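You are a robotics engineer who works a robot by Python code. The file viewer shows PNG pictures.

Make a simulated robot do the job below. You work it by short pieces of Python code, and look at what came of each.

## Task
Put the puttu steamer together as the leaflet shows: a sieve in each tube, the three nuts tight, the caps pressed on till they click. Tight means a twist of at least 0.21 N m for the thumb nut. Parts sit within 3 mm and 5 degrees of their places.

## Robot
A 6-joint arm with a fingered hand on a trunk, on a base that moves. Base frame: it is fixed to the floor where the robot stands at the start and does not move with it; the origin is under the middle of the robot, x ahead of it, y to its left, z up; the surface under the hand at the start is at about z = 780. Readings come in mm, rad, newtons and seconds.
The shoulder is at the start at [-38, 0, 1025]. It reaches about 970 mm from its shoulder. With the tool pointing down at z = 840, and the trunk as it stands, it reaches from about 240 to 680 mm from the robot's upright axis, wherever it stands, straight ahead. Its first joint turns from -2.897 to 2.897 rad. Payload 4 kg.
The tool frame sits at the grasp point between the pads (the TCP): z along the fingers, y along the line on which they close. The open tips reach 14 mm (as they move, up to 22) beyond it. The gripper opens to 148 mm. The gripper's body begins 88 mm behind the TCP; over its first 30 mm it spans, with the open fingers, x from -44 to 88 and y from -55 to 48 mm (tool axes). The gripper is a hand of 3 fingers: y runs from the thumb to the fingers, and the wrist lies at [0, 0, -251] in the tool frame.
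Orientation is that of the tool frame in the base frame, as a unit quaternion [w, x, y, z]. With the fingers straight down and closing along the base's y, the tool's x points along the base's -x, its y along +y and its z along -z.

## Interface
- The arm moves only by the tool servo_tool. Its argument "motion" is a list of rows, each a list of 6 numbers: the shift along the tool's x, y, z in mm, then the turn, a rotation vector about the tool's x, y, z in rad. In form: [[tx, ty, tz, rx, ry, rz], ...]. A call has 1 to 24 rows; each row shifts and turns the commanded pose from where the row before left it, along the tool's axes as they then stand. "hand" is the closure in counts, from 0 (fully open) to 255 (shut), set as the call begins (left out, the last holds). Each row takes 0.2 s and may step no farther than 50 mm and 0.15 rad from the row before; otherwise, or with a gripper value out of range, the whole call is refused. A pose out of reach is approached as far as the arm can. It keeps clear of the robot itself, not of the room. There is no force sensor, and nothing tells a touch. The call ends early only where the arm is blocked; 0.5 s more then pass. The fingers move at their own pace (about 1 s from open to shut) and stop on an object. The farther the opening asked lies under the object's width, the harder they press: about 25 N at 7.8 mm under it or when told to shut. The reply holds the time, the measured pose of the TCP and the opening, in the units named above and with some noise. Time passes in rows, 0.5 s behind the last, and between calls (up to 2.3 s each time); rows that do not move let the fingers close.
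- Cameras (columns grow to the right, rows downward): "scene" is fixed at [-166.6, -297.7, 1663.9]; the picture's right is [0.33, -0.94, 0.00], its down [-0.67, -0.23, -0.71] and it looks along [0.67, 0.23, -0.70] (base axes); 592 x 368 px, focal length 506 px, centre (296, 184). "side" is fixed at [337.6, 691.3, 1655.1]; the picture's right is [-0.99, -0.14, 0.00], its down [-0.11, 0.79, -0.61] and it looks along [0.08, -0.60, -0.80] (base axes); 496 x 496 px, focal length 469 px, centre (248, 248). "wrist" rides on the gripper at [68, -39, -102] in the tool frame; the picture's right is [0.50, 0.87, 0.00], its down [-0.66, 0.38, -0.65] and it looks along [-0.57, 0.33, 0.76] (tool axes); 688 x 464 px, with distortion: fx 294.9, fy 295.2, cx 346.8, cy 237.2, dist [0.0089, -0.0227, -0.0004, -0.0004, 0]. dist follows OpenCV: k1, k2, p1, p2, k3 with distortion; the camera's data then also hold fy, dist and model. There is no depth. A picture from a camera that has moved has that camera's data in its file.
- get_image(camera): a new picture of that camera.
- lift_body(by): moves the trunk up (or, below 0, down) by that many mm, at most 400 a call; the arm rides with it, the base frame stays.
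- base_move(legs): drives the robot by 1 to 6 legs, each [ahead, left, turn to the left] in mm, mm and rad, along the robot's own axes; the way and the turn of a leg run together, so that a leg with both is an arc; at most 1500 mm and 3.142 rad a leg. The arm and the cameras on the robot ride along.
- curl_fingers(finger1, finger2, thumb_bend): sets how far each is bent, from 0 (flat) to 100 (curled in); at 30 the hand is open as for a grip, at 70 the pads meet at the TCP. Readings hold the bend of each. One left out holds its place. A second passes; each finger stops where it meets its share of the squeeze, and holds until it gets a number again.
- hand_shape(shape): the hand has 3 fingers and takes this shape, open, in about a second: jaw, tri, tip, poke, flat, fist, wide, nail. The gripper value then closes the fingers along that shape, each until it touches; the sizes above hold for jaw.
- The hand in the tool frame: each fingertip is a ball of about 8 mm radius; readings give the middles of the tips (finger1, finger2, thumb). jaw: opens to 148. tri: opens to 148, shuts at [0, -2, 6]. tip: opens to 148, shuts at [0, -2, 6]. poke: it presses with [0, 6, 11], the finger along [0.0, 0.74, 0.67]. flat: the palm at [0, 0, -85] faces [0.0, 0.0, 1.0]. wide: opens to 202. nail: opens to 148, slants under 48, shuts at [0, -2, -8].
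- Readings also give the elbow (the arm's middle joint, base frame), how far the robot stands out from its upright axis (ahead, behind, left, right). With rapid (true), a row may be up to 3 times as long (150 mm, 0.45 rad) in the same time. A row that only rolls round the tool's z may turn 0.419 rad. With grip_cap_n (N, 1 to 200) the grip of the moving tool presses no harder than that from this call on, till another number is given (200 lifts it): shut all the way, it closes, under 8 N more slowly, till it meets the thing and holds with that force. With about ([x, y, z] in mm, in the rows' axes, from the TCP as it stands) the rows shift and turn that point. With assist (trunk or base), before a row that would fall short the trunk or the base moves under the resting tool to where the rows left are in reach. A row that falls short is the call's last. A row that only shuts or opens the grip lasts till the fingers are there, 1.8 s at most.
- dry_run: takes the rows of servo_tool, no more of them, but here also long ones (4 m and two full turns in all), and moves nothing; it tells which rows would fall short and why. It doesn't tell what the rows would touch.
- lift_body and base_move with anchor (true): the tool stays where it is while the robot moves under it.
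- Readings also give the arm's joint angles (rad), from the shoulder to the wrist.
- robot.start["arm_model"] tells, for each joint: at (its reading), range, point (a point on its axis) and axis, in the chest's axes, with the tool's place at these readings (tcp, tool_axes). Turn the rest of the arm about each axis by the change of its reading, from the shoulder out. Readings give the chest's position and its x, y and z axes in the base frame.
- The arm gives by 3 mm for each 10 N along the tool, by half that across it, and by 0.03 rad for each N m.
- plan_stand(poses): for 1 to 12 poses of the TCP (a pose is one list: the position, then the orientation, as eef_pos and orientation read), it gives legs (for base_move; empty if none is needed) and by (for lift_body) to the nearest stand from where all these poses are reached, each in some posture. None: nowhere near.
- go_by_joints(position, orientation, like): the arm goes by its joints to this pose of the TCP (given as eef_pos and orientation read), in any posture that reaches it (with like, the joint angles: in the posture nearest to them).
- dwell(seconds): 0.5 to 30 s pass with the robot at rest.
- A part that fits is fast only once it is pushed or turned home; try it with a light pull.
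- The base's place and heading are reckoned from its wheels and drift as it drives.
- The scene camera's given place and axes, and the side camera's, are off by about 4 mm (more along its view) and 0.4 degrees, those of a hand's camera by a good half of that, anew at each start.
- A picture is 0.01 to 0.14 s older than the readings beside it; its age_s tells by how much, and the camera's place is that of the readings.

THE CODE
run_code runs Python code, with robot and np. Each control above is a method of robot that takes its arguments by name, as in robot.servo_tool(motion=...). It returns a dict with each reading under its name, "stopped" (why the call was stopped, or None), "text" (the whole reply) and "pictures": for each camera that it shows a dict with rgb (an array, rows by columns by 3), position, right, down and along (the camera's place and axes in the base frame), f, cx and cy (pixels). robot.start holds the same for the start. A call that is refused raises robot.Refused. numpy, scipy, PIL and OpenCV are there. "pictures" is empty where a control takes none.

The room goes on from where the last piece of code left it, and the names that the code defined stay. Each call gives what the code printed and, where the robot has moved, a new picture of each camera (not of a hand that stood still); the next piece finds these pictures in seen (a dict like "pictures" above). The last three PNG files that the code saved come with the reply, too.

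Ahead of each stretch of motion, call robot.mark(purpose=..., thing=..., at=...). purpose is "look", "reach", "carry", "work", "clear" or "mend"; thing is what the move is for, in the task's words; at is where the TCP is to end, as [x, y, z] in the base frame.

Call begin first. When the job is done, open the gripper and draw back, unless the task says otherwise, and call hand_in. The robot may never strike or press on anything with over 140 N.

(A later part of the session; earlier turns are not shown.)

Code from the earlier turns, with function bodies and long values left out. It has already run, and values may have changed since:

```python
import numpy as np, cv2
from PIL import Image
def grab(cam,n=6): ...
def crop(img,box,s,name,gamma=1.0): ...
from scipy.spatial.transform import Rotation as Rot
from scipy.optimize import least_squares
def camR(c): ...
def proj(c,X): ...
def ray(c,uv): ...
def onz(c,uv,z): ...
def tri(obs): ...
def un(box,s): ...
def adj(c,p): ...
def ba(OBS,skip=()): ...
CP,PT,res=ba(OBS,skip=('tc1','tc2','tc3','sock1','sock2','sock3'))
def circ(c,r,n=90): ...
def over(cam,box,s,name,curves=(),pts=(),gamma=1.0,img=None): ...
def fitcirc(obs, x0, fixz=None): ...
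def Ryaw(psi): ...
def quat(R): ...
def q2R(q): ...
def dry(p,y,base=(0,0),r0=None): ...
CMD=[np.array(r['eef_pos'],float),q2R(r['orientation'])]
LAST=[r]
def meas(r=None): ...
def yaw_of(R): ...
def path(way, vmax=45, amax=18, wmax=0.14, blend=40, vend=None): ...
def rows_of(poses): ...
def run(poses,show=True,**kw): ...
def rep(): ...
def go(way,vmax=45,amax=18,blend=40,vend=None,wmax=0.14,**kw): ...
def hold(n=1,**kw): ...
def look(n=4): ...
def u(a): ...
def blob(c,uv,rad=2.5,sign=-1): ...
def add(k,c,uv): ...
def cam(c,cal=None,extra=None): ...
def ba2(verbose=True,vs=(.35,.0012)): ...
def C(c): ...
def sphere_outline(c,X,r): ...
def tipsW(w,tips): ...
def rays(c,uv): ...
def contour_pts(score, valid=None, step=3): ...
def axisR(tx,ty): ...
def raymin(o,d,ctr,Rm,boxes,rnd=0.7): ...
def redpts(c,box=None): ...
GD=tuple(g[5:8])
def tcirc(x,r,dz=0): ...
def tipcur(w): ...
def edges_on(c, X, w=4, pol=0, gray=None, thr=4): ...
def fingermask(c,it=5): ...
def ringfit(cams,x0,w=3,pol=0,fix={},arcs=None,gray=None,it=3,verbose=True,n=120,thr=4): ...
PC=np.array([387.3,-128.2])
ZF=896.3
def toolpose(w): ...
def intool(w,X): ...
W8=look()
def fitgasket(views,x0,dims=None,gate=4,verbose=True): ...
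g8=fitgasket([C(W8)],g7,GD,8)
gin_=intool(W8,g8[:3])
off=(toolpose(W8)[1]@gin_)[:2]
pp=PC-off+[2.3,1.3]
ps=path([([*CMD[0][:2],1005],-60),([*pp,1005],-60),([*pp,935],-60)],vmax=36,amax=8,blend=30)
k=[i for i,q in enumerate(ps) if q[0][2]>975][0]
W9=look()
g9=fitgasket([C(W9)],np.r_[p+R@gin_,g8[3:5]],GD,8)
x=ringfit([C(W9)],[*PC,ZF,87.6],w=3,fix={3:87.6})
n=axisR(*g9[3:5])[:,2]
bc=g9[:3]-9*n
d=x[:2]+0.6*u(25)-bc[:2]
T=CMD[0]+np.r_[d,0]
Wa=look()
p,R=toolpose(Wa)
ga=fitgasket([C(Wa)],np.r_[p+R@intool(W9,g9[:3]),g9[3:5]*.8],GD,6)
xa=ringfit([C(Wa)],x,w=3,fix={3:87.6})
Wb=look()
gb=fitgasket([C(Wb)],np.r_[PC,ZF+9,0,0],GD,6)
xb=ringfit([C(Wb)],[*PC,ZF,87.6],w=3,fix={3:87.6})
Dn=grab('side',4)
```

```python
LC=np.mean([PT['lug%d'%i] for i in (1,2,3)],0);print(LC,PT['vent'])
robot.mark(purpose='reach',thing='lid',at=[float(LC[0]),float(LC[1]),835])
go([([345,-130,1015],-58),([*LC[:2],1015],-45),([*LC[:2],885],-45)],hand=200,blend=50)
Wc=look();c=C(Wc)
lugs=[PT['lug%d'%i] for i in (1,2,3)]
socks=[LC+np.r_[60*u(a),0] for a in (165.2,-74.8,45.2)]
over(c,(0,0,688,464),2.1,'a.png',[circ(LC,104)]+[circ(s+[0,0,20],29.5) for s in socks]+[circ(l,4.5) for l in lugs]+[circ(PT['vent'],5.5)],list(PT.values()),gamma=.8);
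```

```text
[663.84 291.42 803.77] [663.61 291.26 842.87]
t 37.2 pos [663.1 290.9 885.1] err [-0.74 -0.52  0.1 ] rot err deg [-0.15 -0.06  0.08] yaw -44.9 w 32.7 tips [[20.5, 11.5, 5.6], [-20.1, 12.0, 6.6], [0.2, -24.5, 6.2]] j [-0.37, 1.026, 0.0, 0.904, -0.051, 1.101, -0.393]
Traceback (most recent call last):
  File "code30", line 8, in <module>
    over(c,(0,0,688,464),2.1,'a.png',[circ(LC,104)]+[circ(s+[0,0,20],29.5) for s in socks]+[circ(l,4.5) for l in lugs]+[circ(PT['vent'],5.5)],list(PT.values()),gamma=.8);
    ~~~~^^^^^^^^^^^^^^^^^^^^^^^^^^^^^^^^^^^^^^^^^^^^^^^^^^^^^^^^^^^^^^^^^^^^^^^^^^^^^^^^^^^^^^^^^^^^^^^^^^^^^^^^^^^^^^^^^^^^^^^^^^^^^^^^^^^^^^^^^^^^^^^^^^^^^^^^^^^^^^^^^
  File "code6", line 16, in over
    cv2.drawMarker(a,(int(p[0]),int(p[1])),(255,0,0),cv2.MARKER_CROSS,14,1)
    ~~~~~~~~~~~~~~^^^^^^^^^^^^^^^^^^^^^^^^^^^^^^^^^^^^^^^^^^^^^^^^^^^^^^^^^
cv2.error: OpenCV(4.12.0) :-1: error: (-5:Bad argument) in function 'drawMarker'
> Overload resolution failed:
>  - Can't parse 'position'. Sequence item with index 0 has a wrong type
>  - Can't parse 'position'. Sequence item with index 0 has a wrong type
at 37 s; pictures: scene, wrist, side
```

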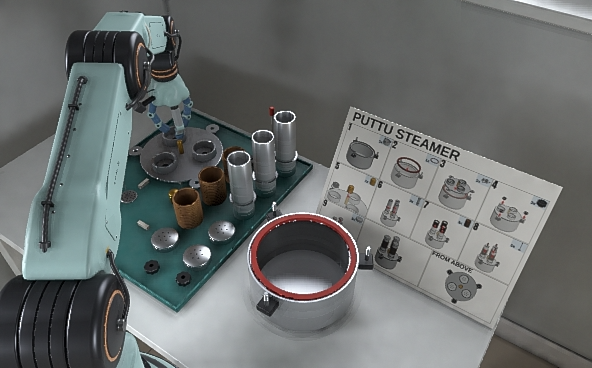

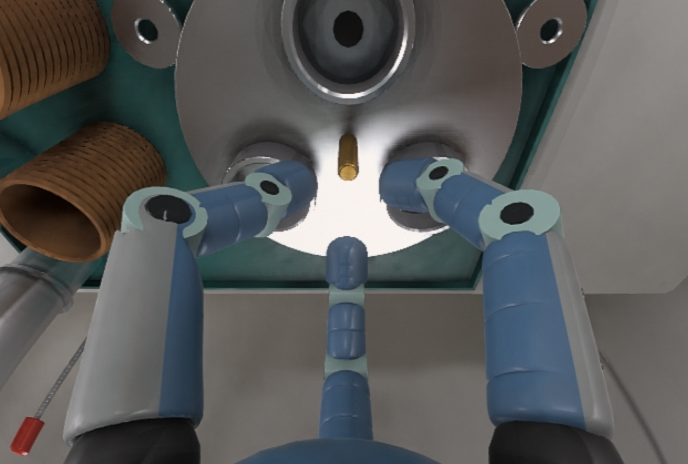

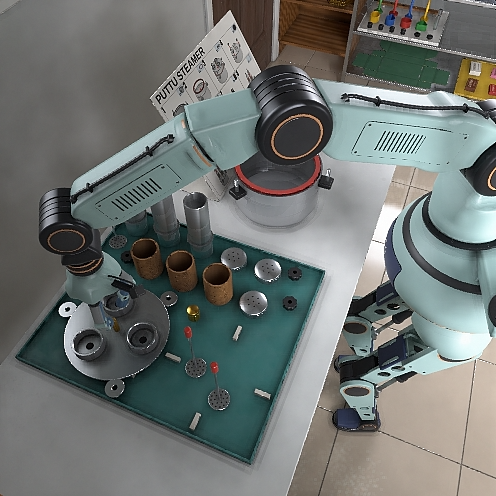

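```python
def over(cam,box,s,name,curves=(),pts=(),gamma=1.0,img=None):
    x0,y0,x1,y1=[int(v) for v in box]
    im=cam['rgb'] if img is None else img
    x0=max(x0,0);y0=max(y0,0)
    a=np.clip(im[y0:y1,x0:x1].astype(np.float32)/255,0,1)**gamma*255
    a=np.clip(cv2.resize(a,None,fx=s,fy=s,interpolation=cv2.INTER_CUBIC),0,255).astype(np.uint8).copy()
    cols=[(0,255,0),(255,255,0),(0,255,255),(255,0,255),(255,128,0),(80,120,255)]
    def vis(X):
        Y=(np.atleast_2d(X)-cam['position'])@camR(cam).T;return (Y[:,2]>5)&(np.hypot(Y[:,0],Y[:,1])<1.6*Y[:,2])
    for i,cv in enumerate(curves):
        cv=np.array(cv,float);p=(proj(cam,cv)-[x0,y0]+.5)*s-.5;v=vis(cv)
        for j in range(len(p)-1):
            if v[j] and v[j+1]:cv2.line(a,tuple(int(t) for t in p[j]*16),tuple(int(t) for t in p[j+1]*16),cols[i%6],1,cv2.LINE_AA,4)
    for X in pts:
        if not vis(X)[0]:continue
        p=np.round((proj(cam,X)[0]-[x0,y0]+.5)*s-.5).astype(int)
        cv2.drawMarker(a,(int(p[0]),int(p[1])),(255,0,0),cv2.MARKER_CROSS,14,1)
    if name: Image.fromarray(a).save(name)
    return a
cur=[circ(LC,104)]+[circ(s+[0,0,20],29.5) for s in socks]+[circ(l,4.5) for l in lugs]+[circ(PT['vent'],5.5)]
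over(c,(90,0,420,200),4.4,'a.png',cur,list(PT.values()),gamma=.8);
over(c,(320,0,620,200),4.4,'b.png',cur,list(PT.values()),gamma=.8);
```

```text
at 37 s; pictures: a.png, b.png
```

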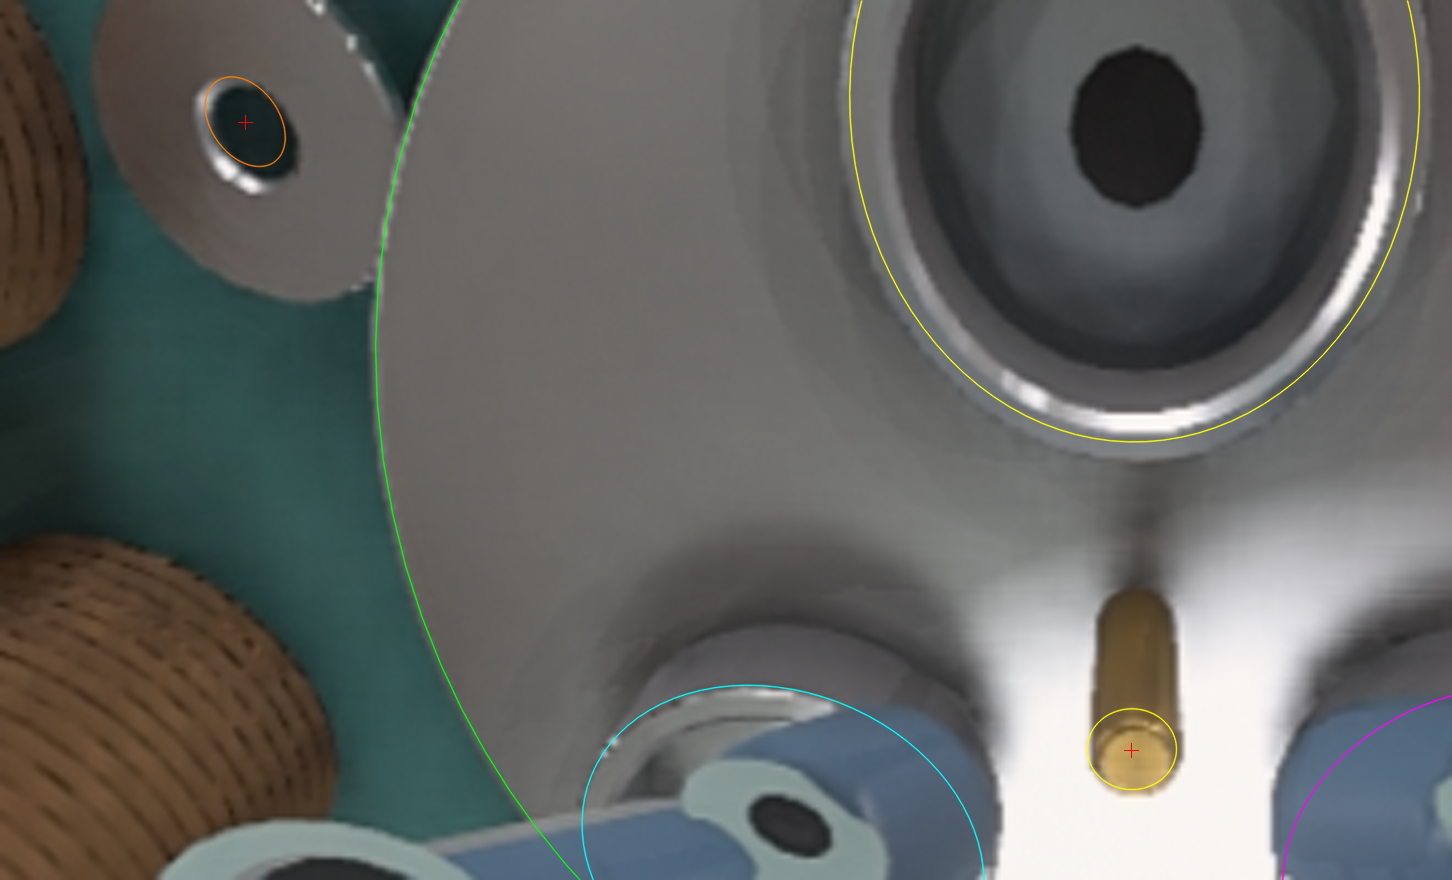

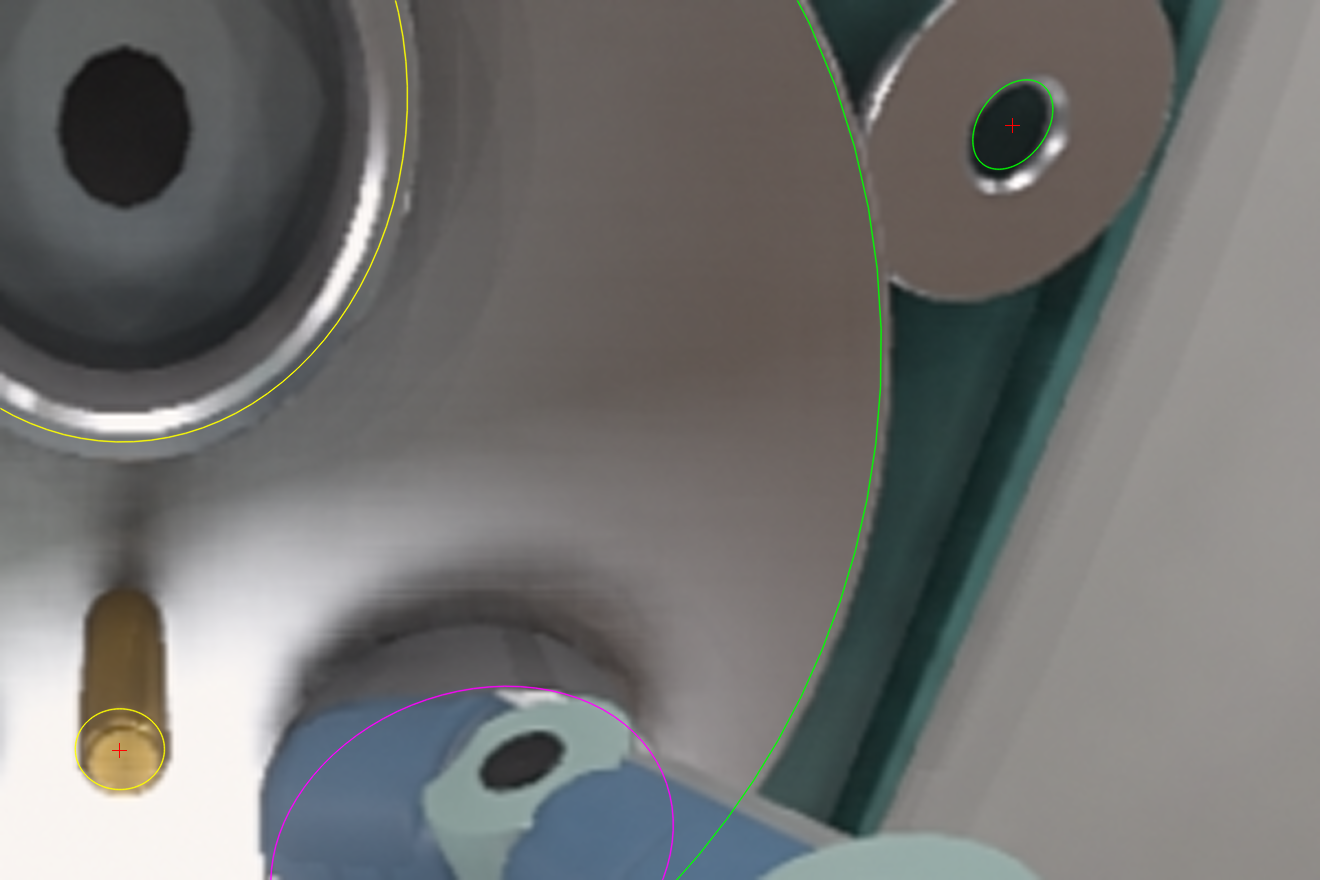

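```python
aa=un((90,0),4.4);bb=un((320,0),4.4)
for z in (803,804,805):
    l1=onz(c,aa(247,135),z);l3=onz(c,bb(1018,135),z);print(z,l1,l3,np.linalg.norm(l1-l3))
zl=804.3
h1=ringfit([c],[*onz(c,aa(247,135),zl),5.6],w=1.6,fix={2:zl},n=40)
h3=ringfit([c],[*onz(c,bb(1018,135),zl),5.6],w=1.6,fix={2:zl},n=40)
o1=ringfit([c],[*h1[:3],17.5],w=3,fix={2:zl},n=60)
o3=ringfit([c],[*h3[:3],17.5],w=3,fix={2:zl},n=60)
e=ringfit([c],[664.8,291.3,zl,105],w=3,fix={2:zl})
so=ringfit([c],[606.6,306.8,zl+20,30.5],w=2,fix={2:zl+20},arcs=[[(-110,80)]])
sh=ringfit([c],[*onz(c,aa(1136,127),zl),8.5],w=3,fix={2:zl},n=40)
print('vent top',[onz(c,aa(1136,762),z) for z in (842,844,846)],'base',onz(c,aa(1136,632),zl))
over(c,(90,0,420,200),4.4,'a.png',[circ(v[:3],v[3]) for v in (h1,h3,o1,o3,e,so,sh)]+[circ(so[:3],25.5),circ([*so[:2],zl],25.5)],gamma=.8);
```

```text
803 [579.52 205.18 803.  ] [633.18 409.02 803.  ] 210.7830518605019
804 [579.57 205.76 804.  ] [632.94 408.49 804.  ] 209.6415092732505
805 [579.62 206.33 805.  ] [632.7  407.96 805.  ] 208.4999666859991
ring [579.65 205.88 804.3    5.84] n [38] med 0.15
ring [632.97 408.36 804.3    5.75] n [39] med 0.30
ring [579.59 206.43 804.3   17.83] n [35] med 0.10
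ring [632.89 408.28 804.3   17.6 ] n [42] med 0.21
ring [664.35 291.74 804.3  104.69] n [63] med 0.11
ring [606.52 306.89 824.3   30.67] n [63] med 0.29
ring [606.66 306.77 804.3    7.69] n [40] med 0.09
vent top [array([665.86, 291.26, 842.  ]), array([664.8 , 291.53, 844.  ]), array([663.74, 291.81, 846.  ])] base [665.34 291.44 804.3 ]
at 37 s; pictures: a.png
```

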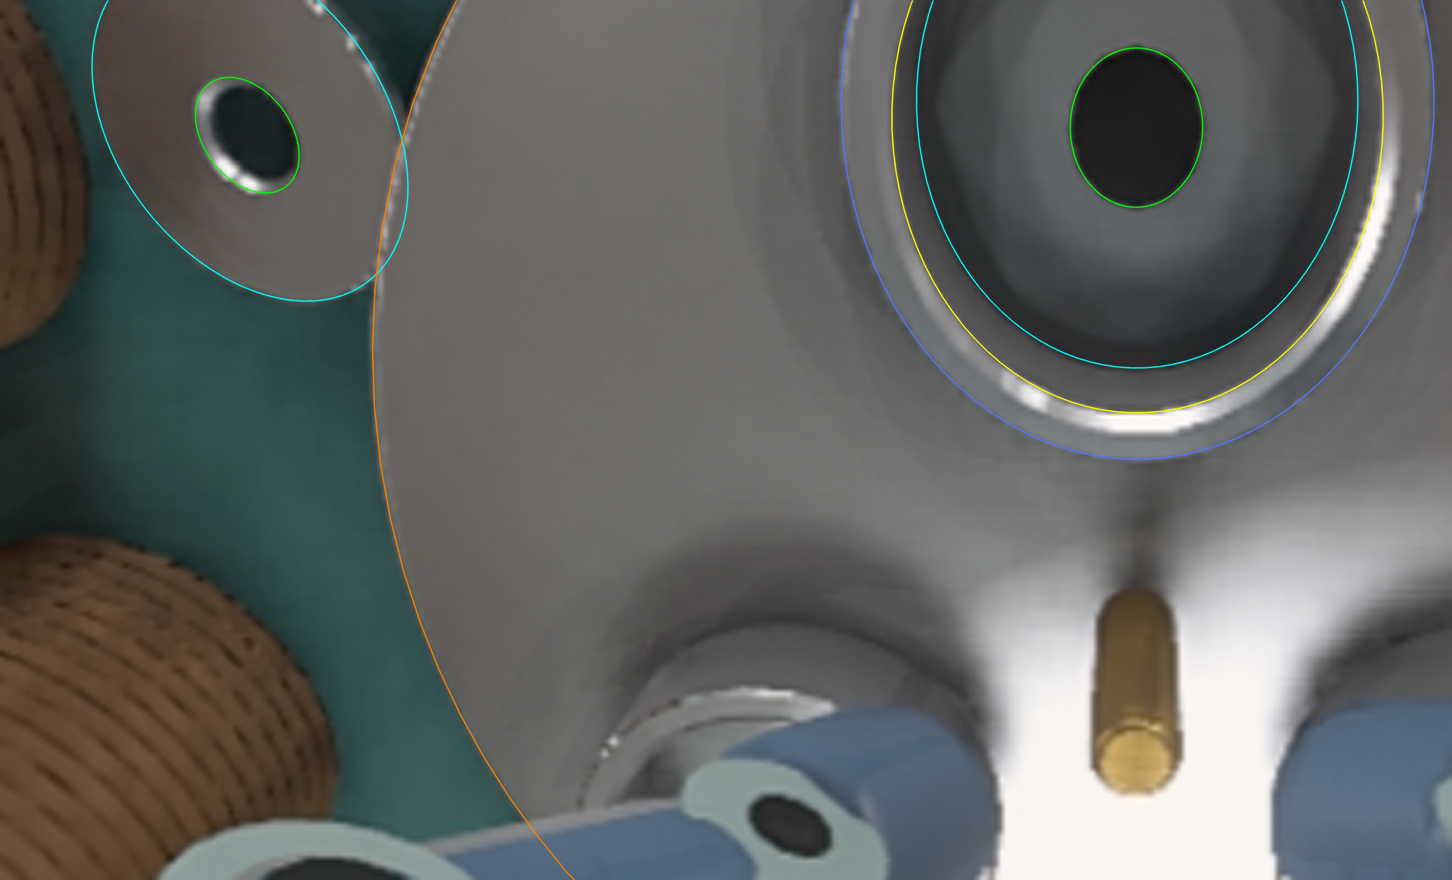

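```python
p,R=toolpose(Wc);print(p)
T=CMD[0]+np.array([664.6,291.6,835])-p
go([(T+[0,0,20],-45),(T,-45)],vmax=22,amax=10)
hold(1,hand=255,grip_cap_n=200)
robot.mark(purpose='carry',thing='lid',at=[387.3,-128.2,942])
go([(T+[0,0,22],-45)],vmax=8,amax=4)
Wd=look();Wd['tips']=LAST[0]['fingertips']
def fitmodel(c,circles,x0,w=3,it=3,thr=4,verbose=True,fix=(),prior=None):
    # circles: (centre, r, n, arcs or None, pol); pose x=(xyz, rotvec applied after Rb)
    P0,Rb=np.array(x0[0],float),x0[1];free=[i for i in range(6) if i not in fix];cams=c if isinstance(c,list) else [c]
    for k in range(it):
        dat=[]
        for c in cams:
          fm=fingermask(c,3) if c['name']=='wrist' else None
          for ctr,r_,n,arcs,pol in circles:
            L=circ(ctr,r_,n);X=P0+L@Rb.T
            if (((X-c['position'])@camR(c)[2])<10).any():continue
            uv,ok=edges_on(c,X,w if k==0 else max(1.5,w/2**k),pol,None,thr)
            if arcs is not None:
                a=np.linspace(0,360,n);m=np.zeros(n,bool)
                for lo,hi in arcs:m|=((a-lo)%360)<=(hi-lo)
                ok&=m
            if fm is not None:
                iu=np.clip(np.round(uv).astype(int),0,[687,463]);ok&=~fm[iu[:,1],iu[:,0]]
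            pp=proj(c,X);t=np.gradient(pp,axis=0);t/=np.linalg.norm(t,axis=1)[:,None]
            if ok.any():dat.append((c,L[ok],uv[ok],np.c_[t[:,1],-t[:,0]][ok]))
        def up(v):
            y=np.zeros(6);y[free]=v;return P0+y[:3],Rot.from_rotvec(y[3:]/100).as_matrix()@Rb
        def f(v):
            P,Rm=up(v);return np.concatenate([((proj(c,P+L@Rm.T)-uv)*nn).sum(1) for c,L,uv,nn in dat]+[v*1e-2])
        r=least_squares(f,np.zeros(len(free)),loss='cauchy',f_scale=.4 if k else 1);P0,Rb=up(r.x)
    if verbose:print('fit',P0,'tilt',np.degrees([-Rb[1,2],Rb[0,2]]),'yaw %.2f'%np.degrees(np.arctan2(Rb[1,0]-Rb[0,1],Rb[0,0]+Rb[1,1])),'n',len(r.fun),'med %.2f'%np.median(np.abs(r.fun)))
    return P0,Rb
def Rz(a): return Rot.from_euler('z',a,degrees=True).as_matrix()
LIDM=[([0,0,0],104.6,160,None,0)]
for a in (0,120,240):
    LIDM+=[([*(120.3*u(a)),0],5.7,30,None,0),([*(120.3*u(a)),0],17.6,50,[(a-140,a+140)],0),([*(60*u(a+60)),20],30.6,70,None,0),([*(60*u(a+60)),0],7.7,30,None,0)]
def mcur(M,x): return [x[0]+circ(m[0],m[1])@x[1].T for m in M]
lc=fitmodel(C(Wc),LIDM,([664.6,291.6,804.5],Rz(-14.8)))
pd,Rd=toolpose(Wd)
ld=fitmodel(C(Wd),LIDM,(pd+[0,0,-30.5],lc[1]),w=8,it=4);print(intool(Wd,ld[0]))
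over(C(Wd),(0,0,688,464),2.1,'a.png',mcur(LIDM,ld),gamma=.8);
```

```text
[662.74 291.72 885.55]
t 38.7 pos [665.7 291.8 834.2] err [ 0.    0.5  -0.25] rot err deg [-0.15 -0.06  0.08] yaw -44.9 w 32.7 tips [[20.5, 11.5, 5.6], [-20.1, 12.0, 6.6], [0.2, -24.5, 6.2]] j [-0.367, 1.119, 0.0, 0.866, -0.052, 1.045, -0.394]
t 40.8 pos [664.4 292.1 834.2] err [-1.3   0.8  -0.25] rot err deg [-0.15 -0.06  0.08] yaw -44.9 w 9.6 tips [[8.9, 5.7, 4.3], [-8.9, 5.2, 4.5], [-0.5, -11.4, 4.9]] j [-0.367, 1.119, 0.0, 0.867, -0.052, 1.045, -0.393]
t 43.0 pos [664.2 291.5 858.2] err [-1.5   0.2   1.75] rot err deg [-0.15 -0.06  0.08] yaw -44.9 w 9.6 tips [[8.9, 5.7, 4.3], [-8.9, 5.2, 4.5], [-0.5, -11.4, 4.9]] j [-0.368, 1.075, 0.0, 0.885, -0.051, 1.07, -0.393]
fit [664.53 291.61 804.65] tilt [0.17 0.19] yaw -14.73 n 326 med 0.30
fit [665.11 290.81 828.32] tilt [-0.08  0.14] yaw -14.13 n 330 med 0.34
[ 0.7  -1.14 29.36]
at 43 s; pictures: scene, wrist, side, a.png
```

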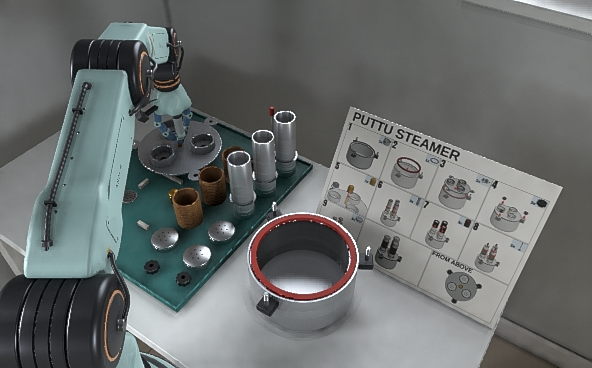

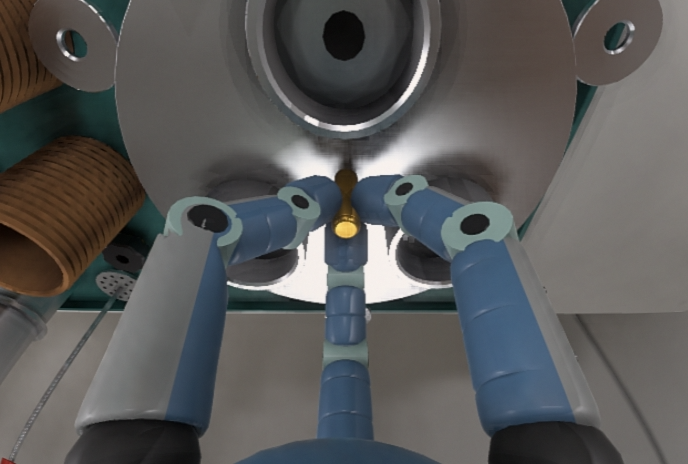

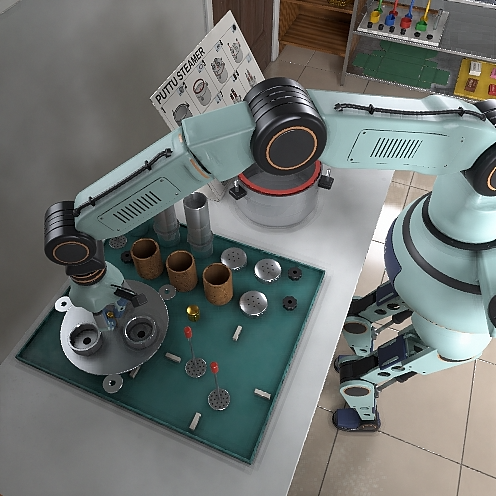

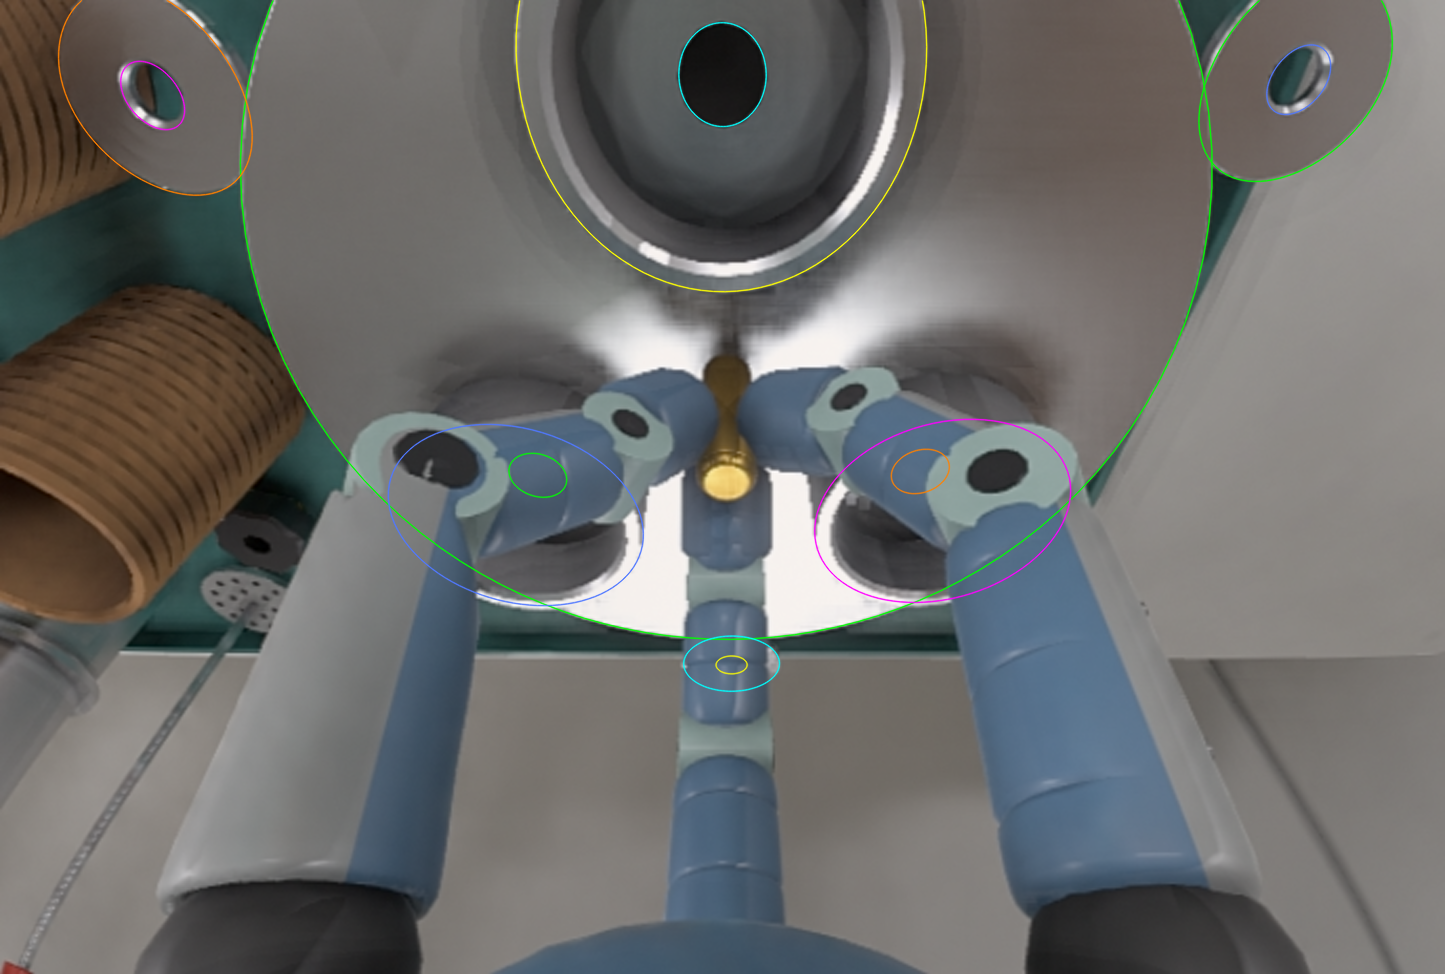

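```python
go([([*CMD[0][:2],900],-45),([655,280,1022],-38),([*PC,1022],16.1),([*PC,972],16.1)],vmax=36,amax=9,blend=40)
We=look();pe,Re=toolpose(We)
le=fitmodel(C(We),LIDM,(pe+Re@intool(Wd,ld[0]),Re@Rd.T@ld[1]),w=6,it=4);print(intool(We,le[0]))
studs=[PT['stud%d'%i] for i in (1,2,3)]
scur=[circ(s,4) for s in studs]+[circ(s-[0,0,34],4) for s in studs]
over(C(We),(0,0,200,150),7,'a.png',scur,studs,gamma=.7);
over(C(We),(488,0,688,150),7,'b.png',scur,studs,gamma=.7);
Dn=grab('side',4);Dn['name']='side';over(C(Dn),(215,95,355,235),8,'c.png',[],studs);
```

```text
t 48.3 pos [ 386.2 -127.9  974.2] err [-1.1  0.3  2.2] rot err deg [ 0.15 -0.21  0.11] yaw 16.2 w 0.1 tips [[-9.5, 7.3, 0.5], [-10.0, -8.3, 4.7], [-0.1, -0.1, 4.1]] j [0.473, 0.229, 0.0, 2.157, 0.098, 0.648, -2.4]
fit [ 388.35 -128.29  943.16] tilt [-2.13  1.1 ] yaw 45.83 n 135 med 0.58
[-0.95  0.62 31.07]
at 51 s; pictures: scene, wrist, side, a.png, b.png, c.png
```

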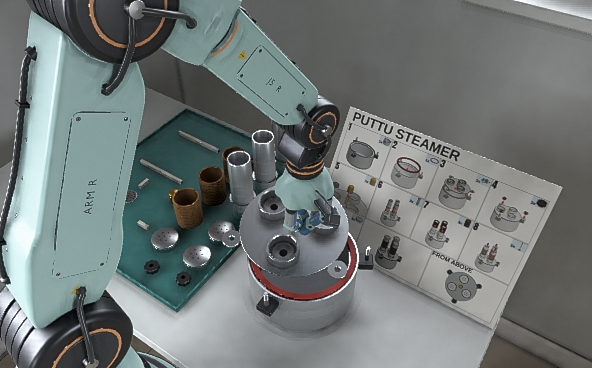

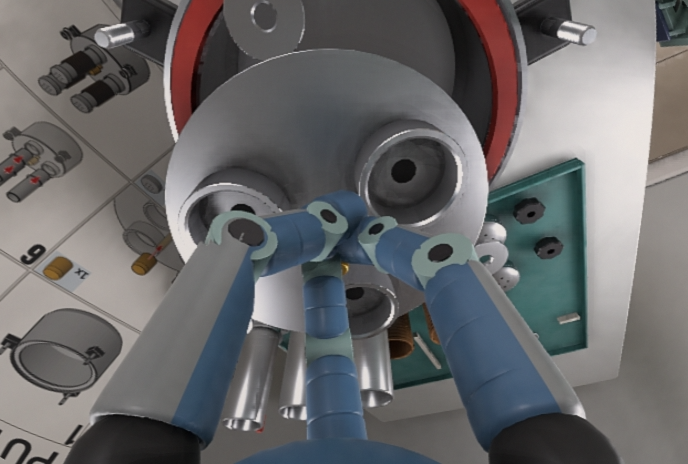

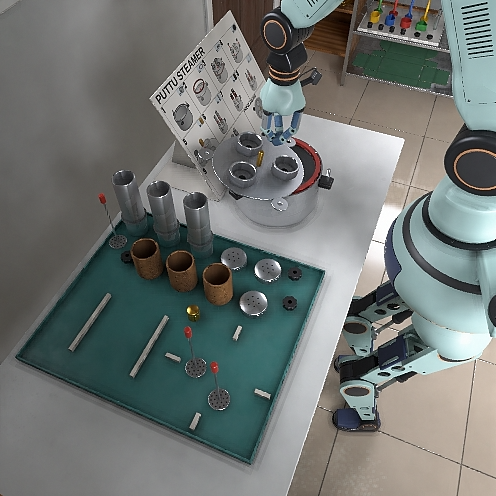

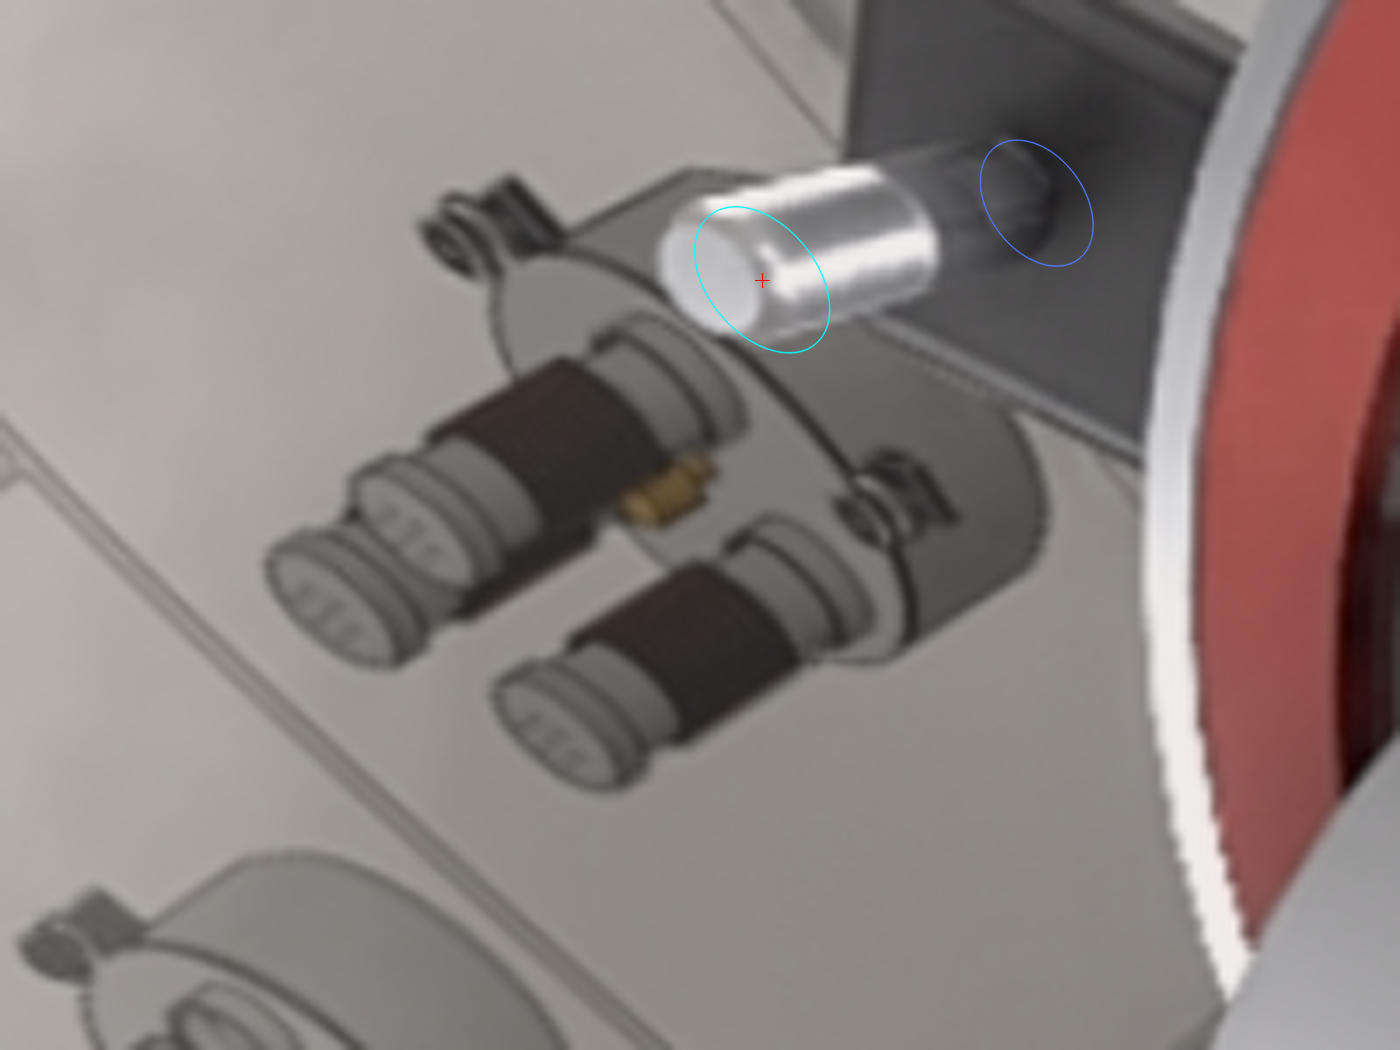

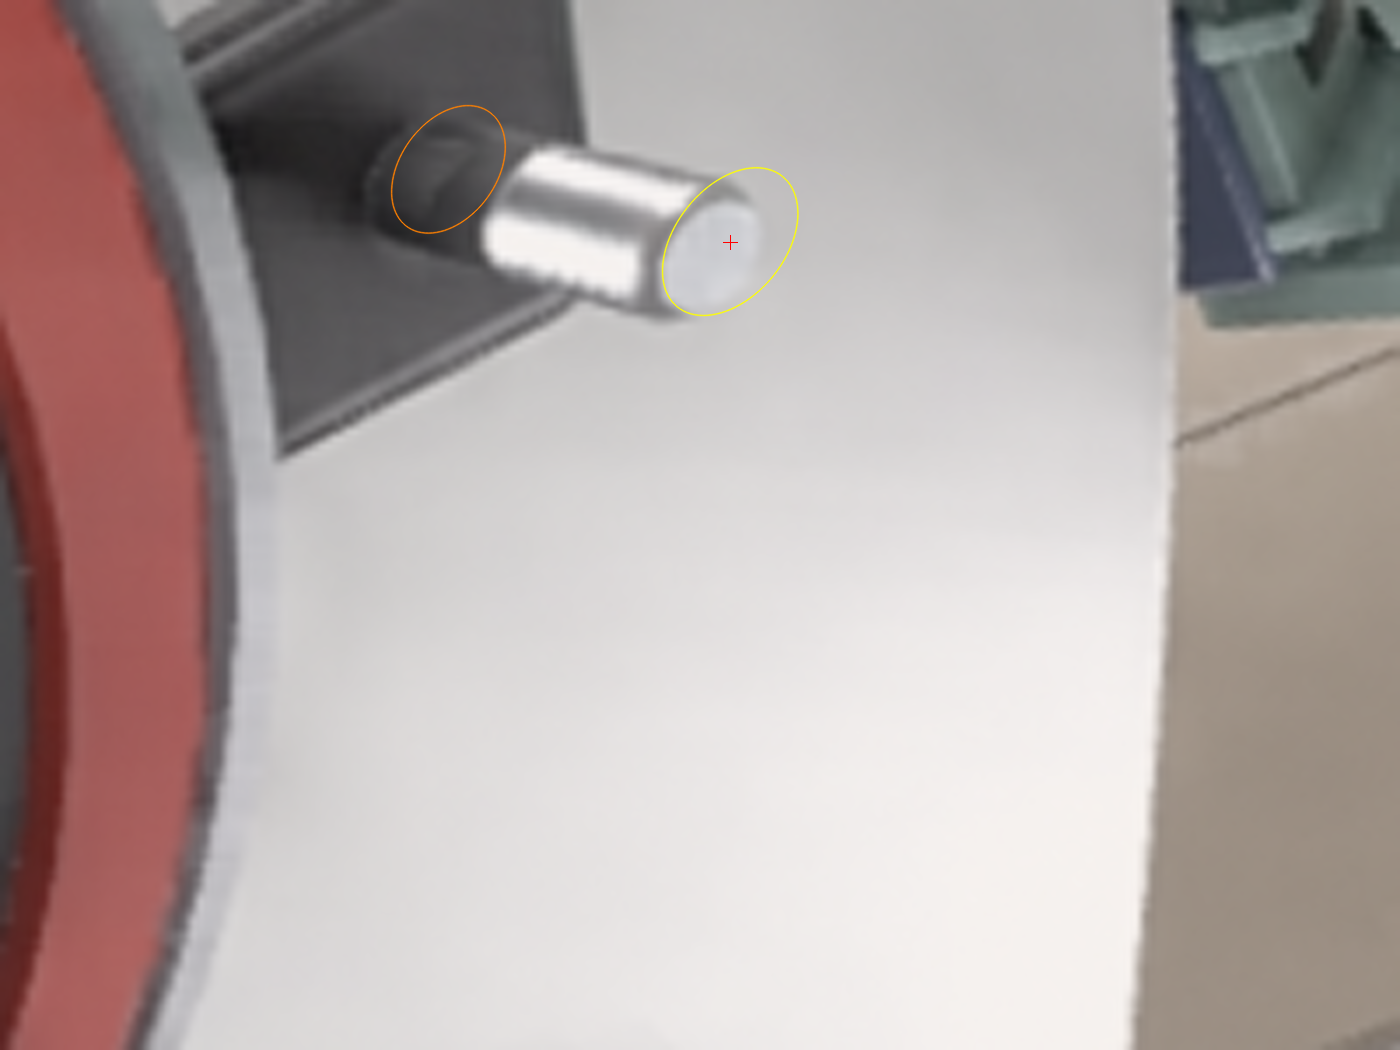

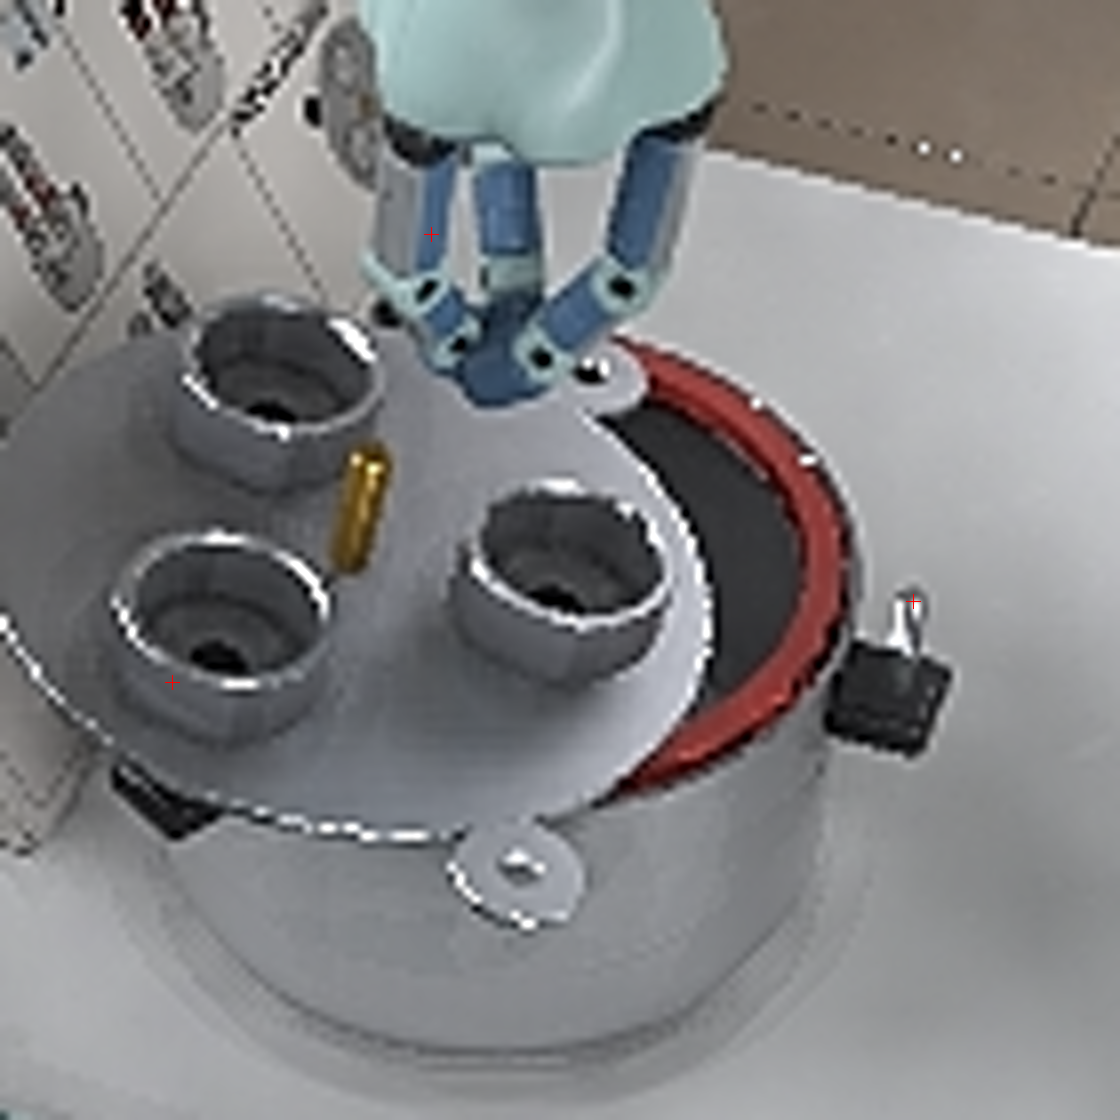

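```python
Sn=grab('scene',6);Sn['name']='scene';Dn=grab('side',6);Dn['name']='side'
crop(Sn,(210,170,390,340),7,'a.png')
crop(We,(140,0,550,350),3.4,'b.png',.8)
crop(Dn,(185,105,345,235),8,'c.png')
```

```text
at 55 s; pictures: a.png, b.png, c.png
```

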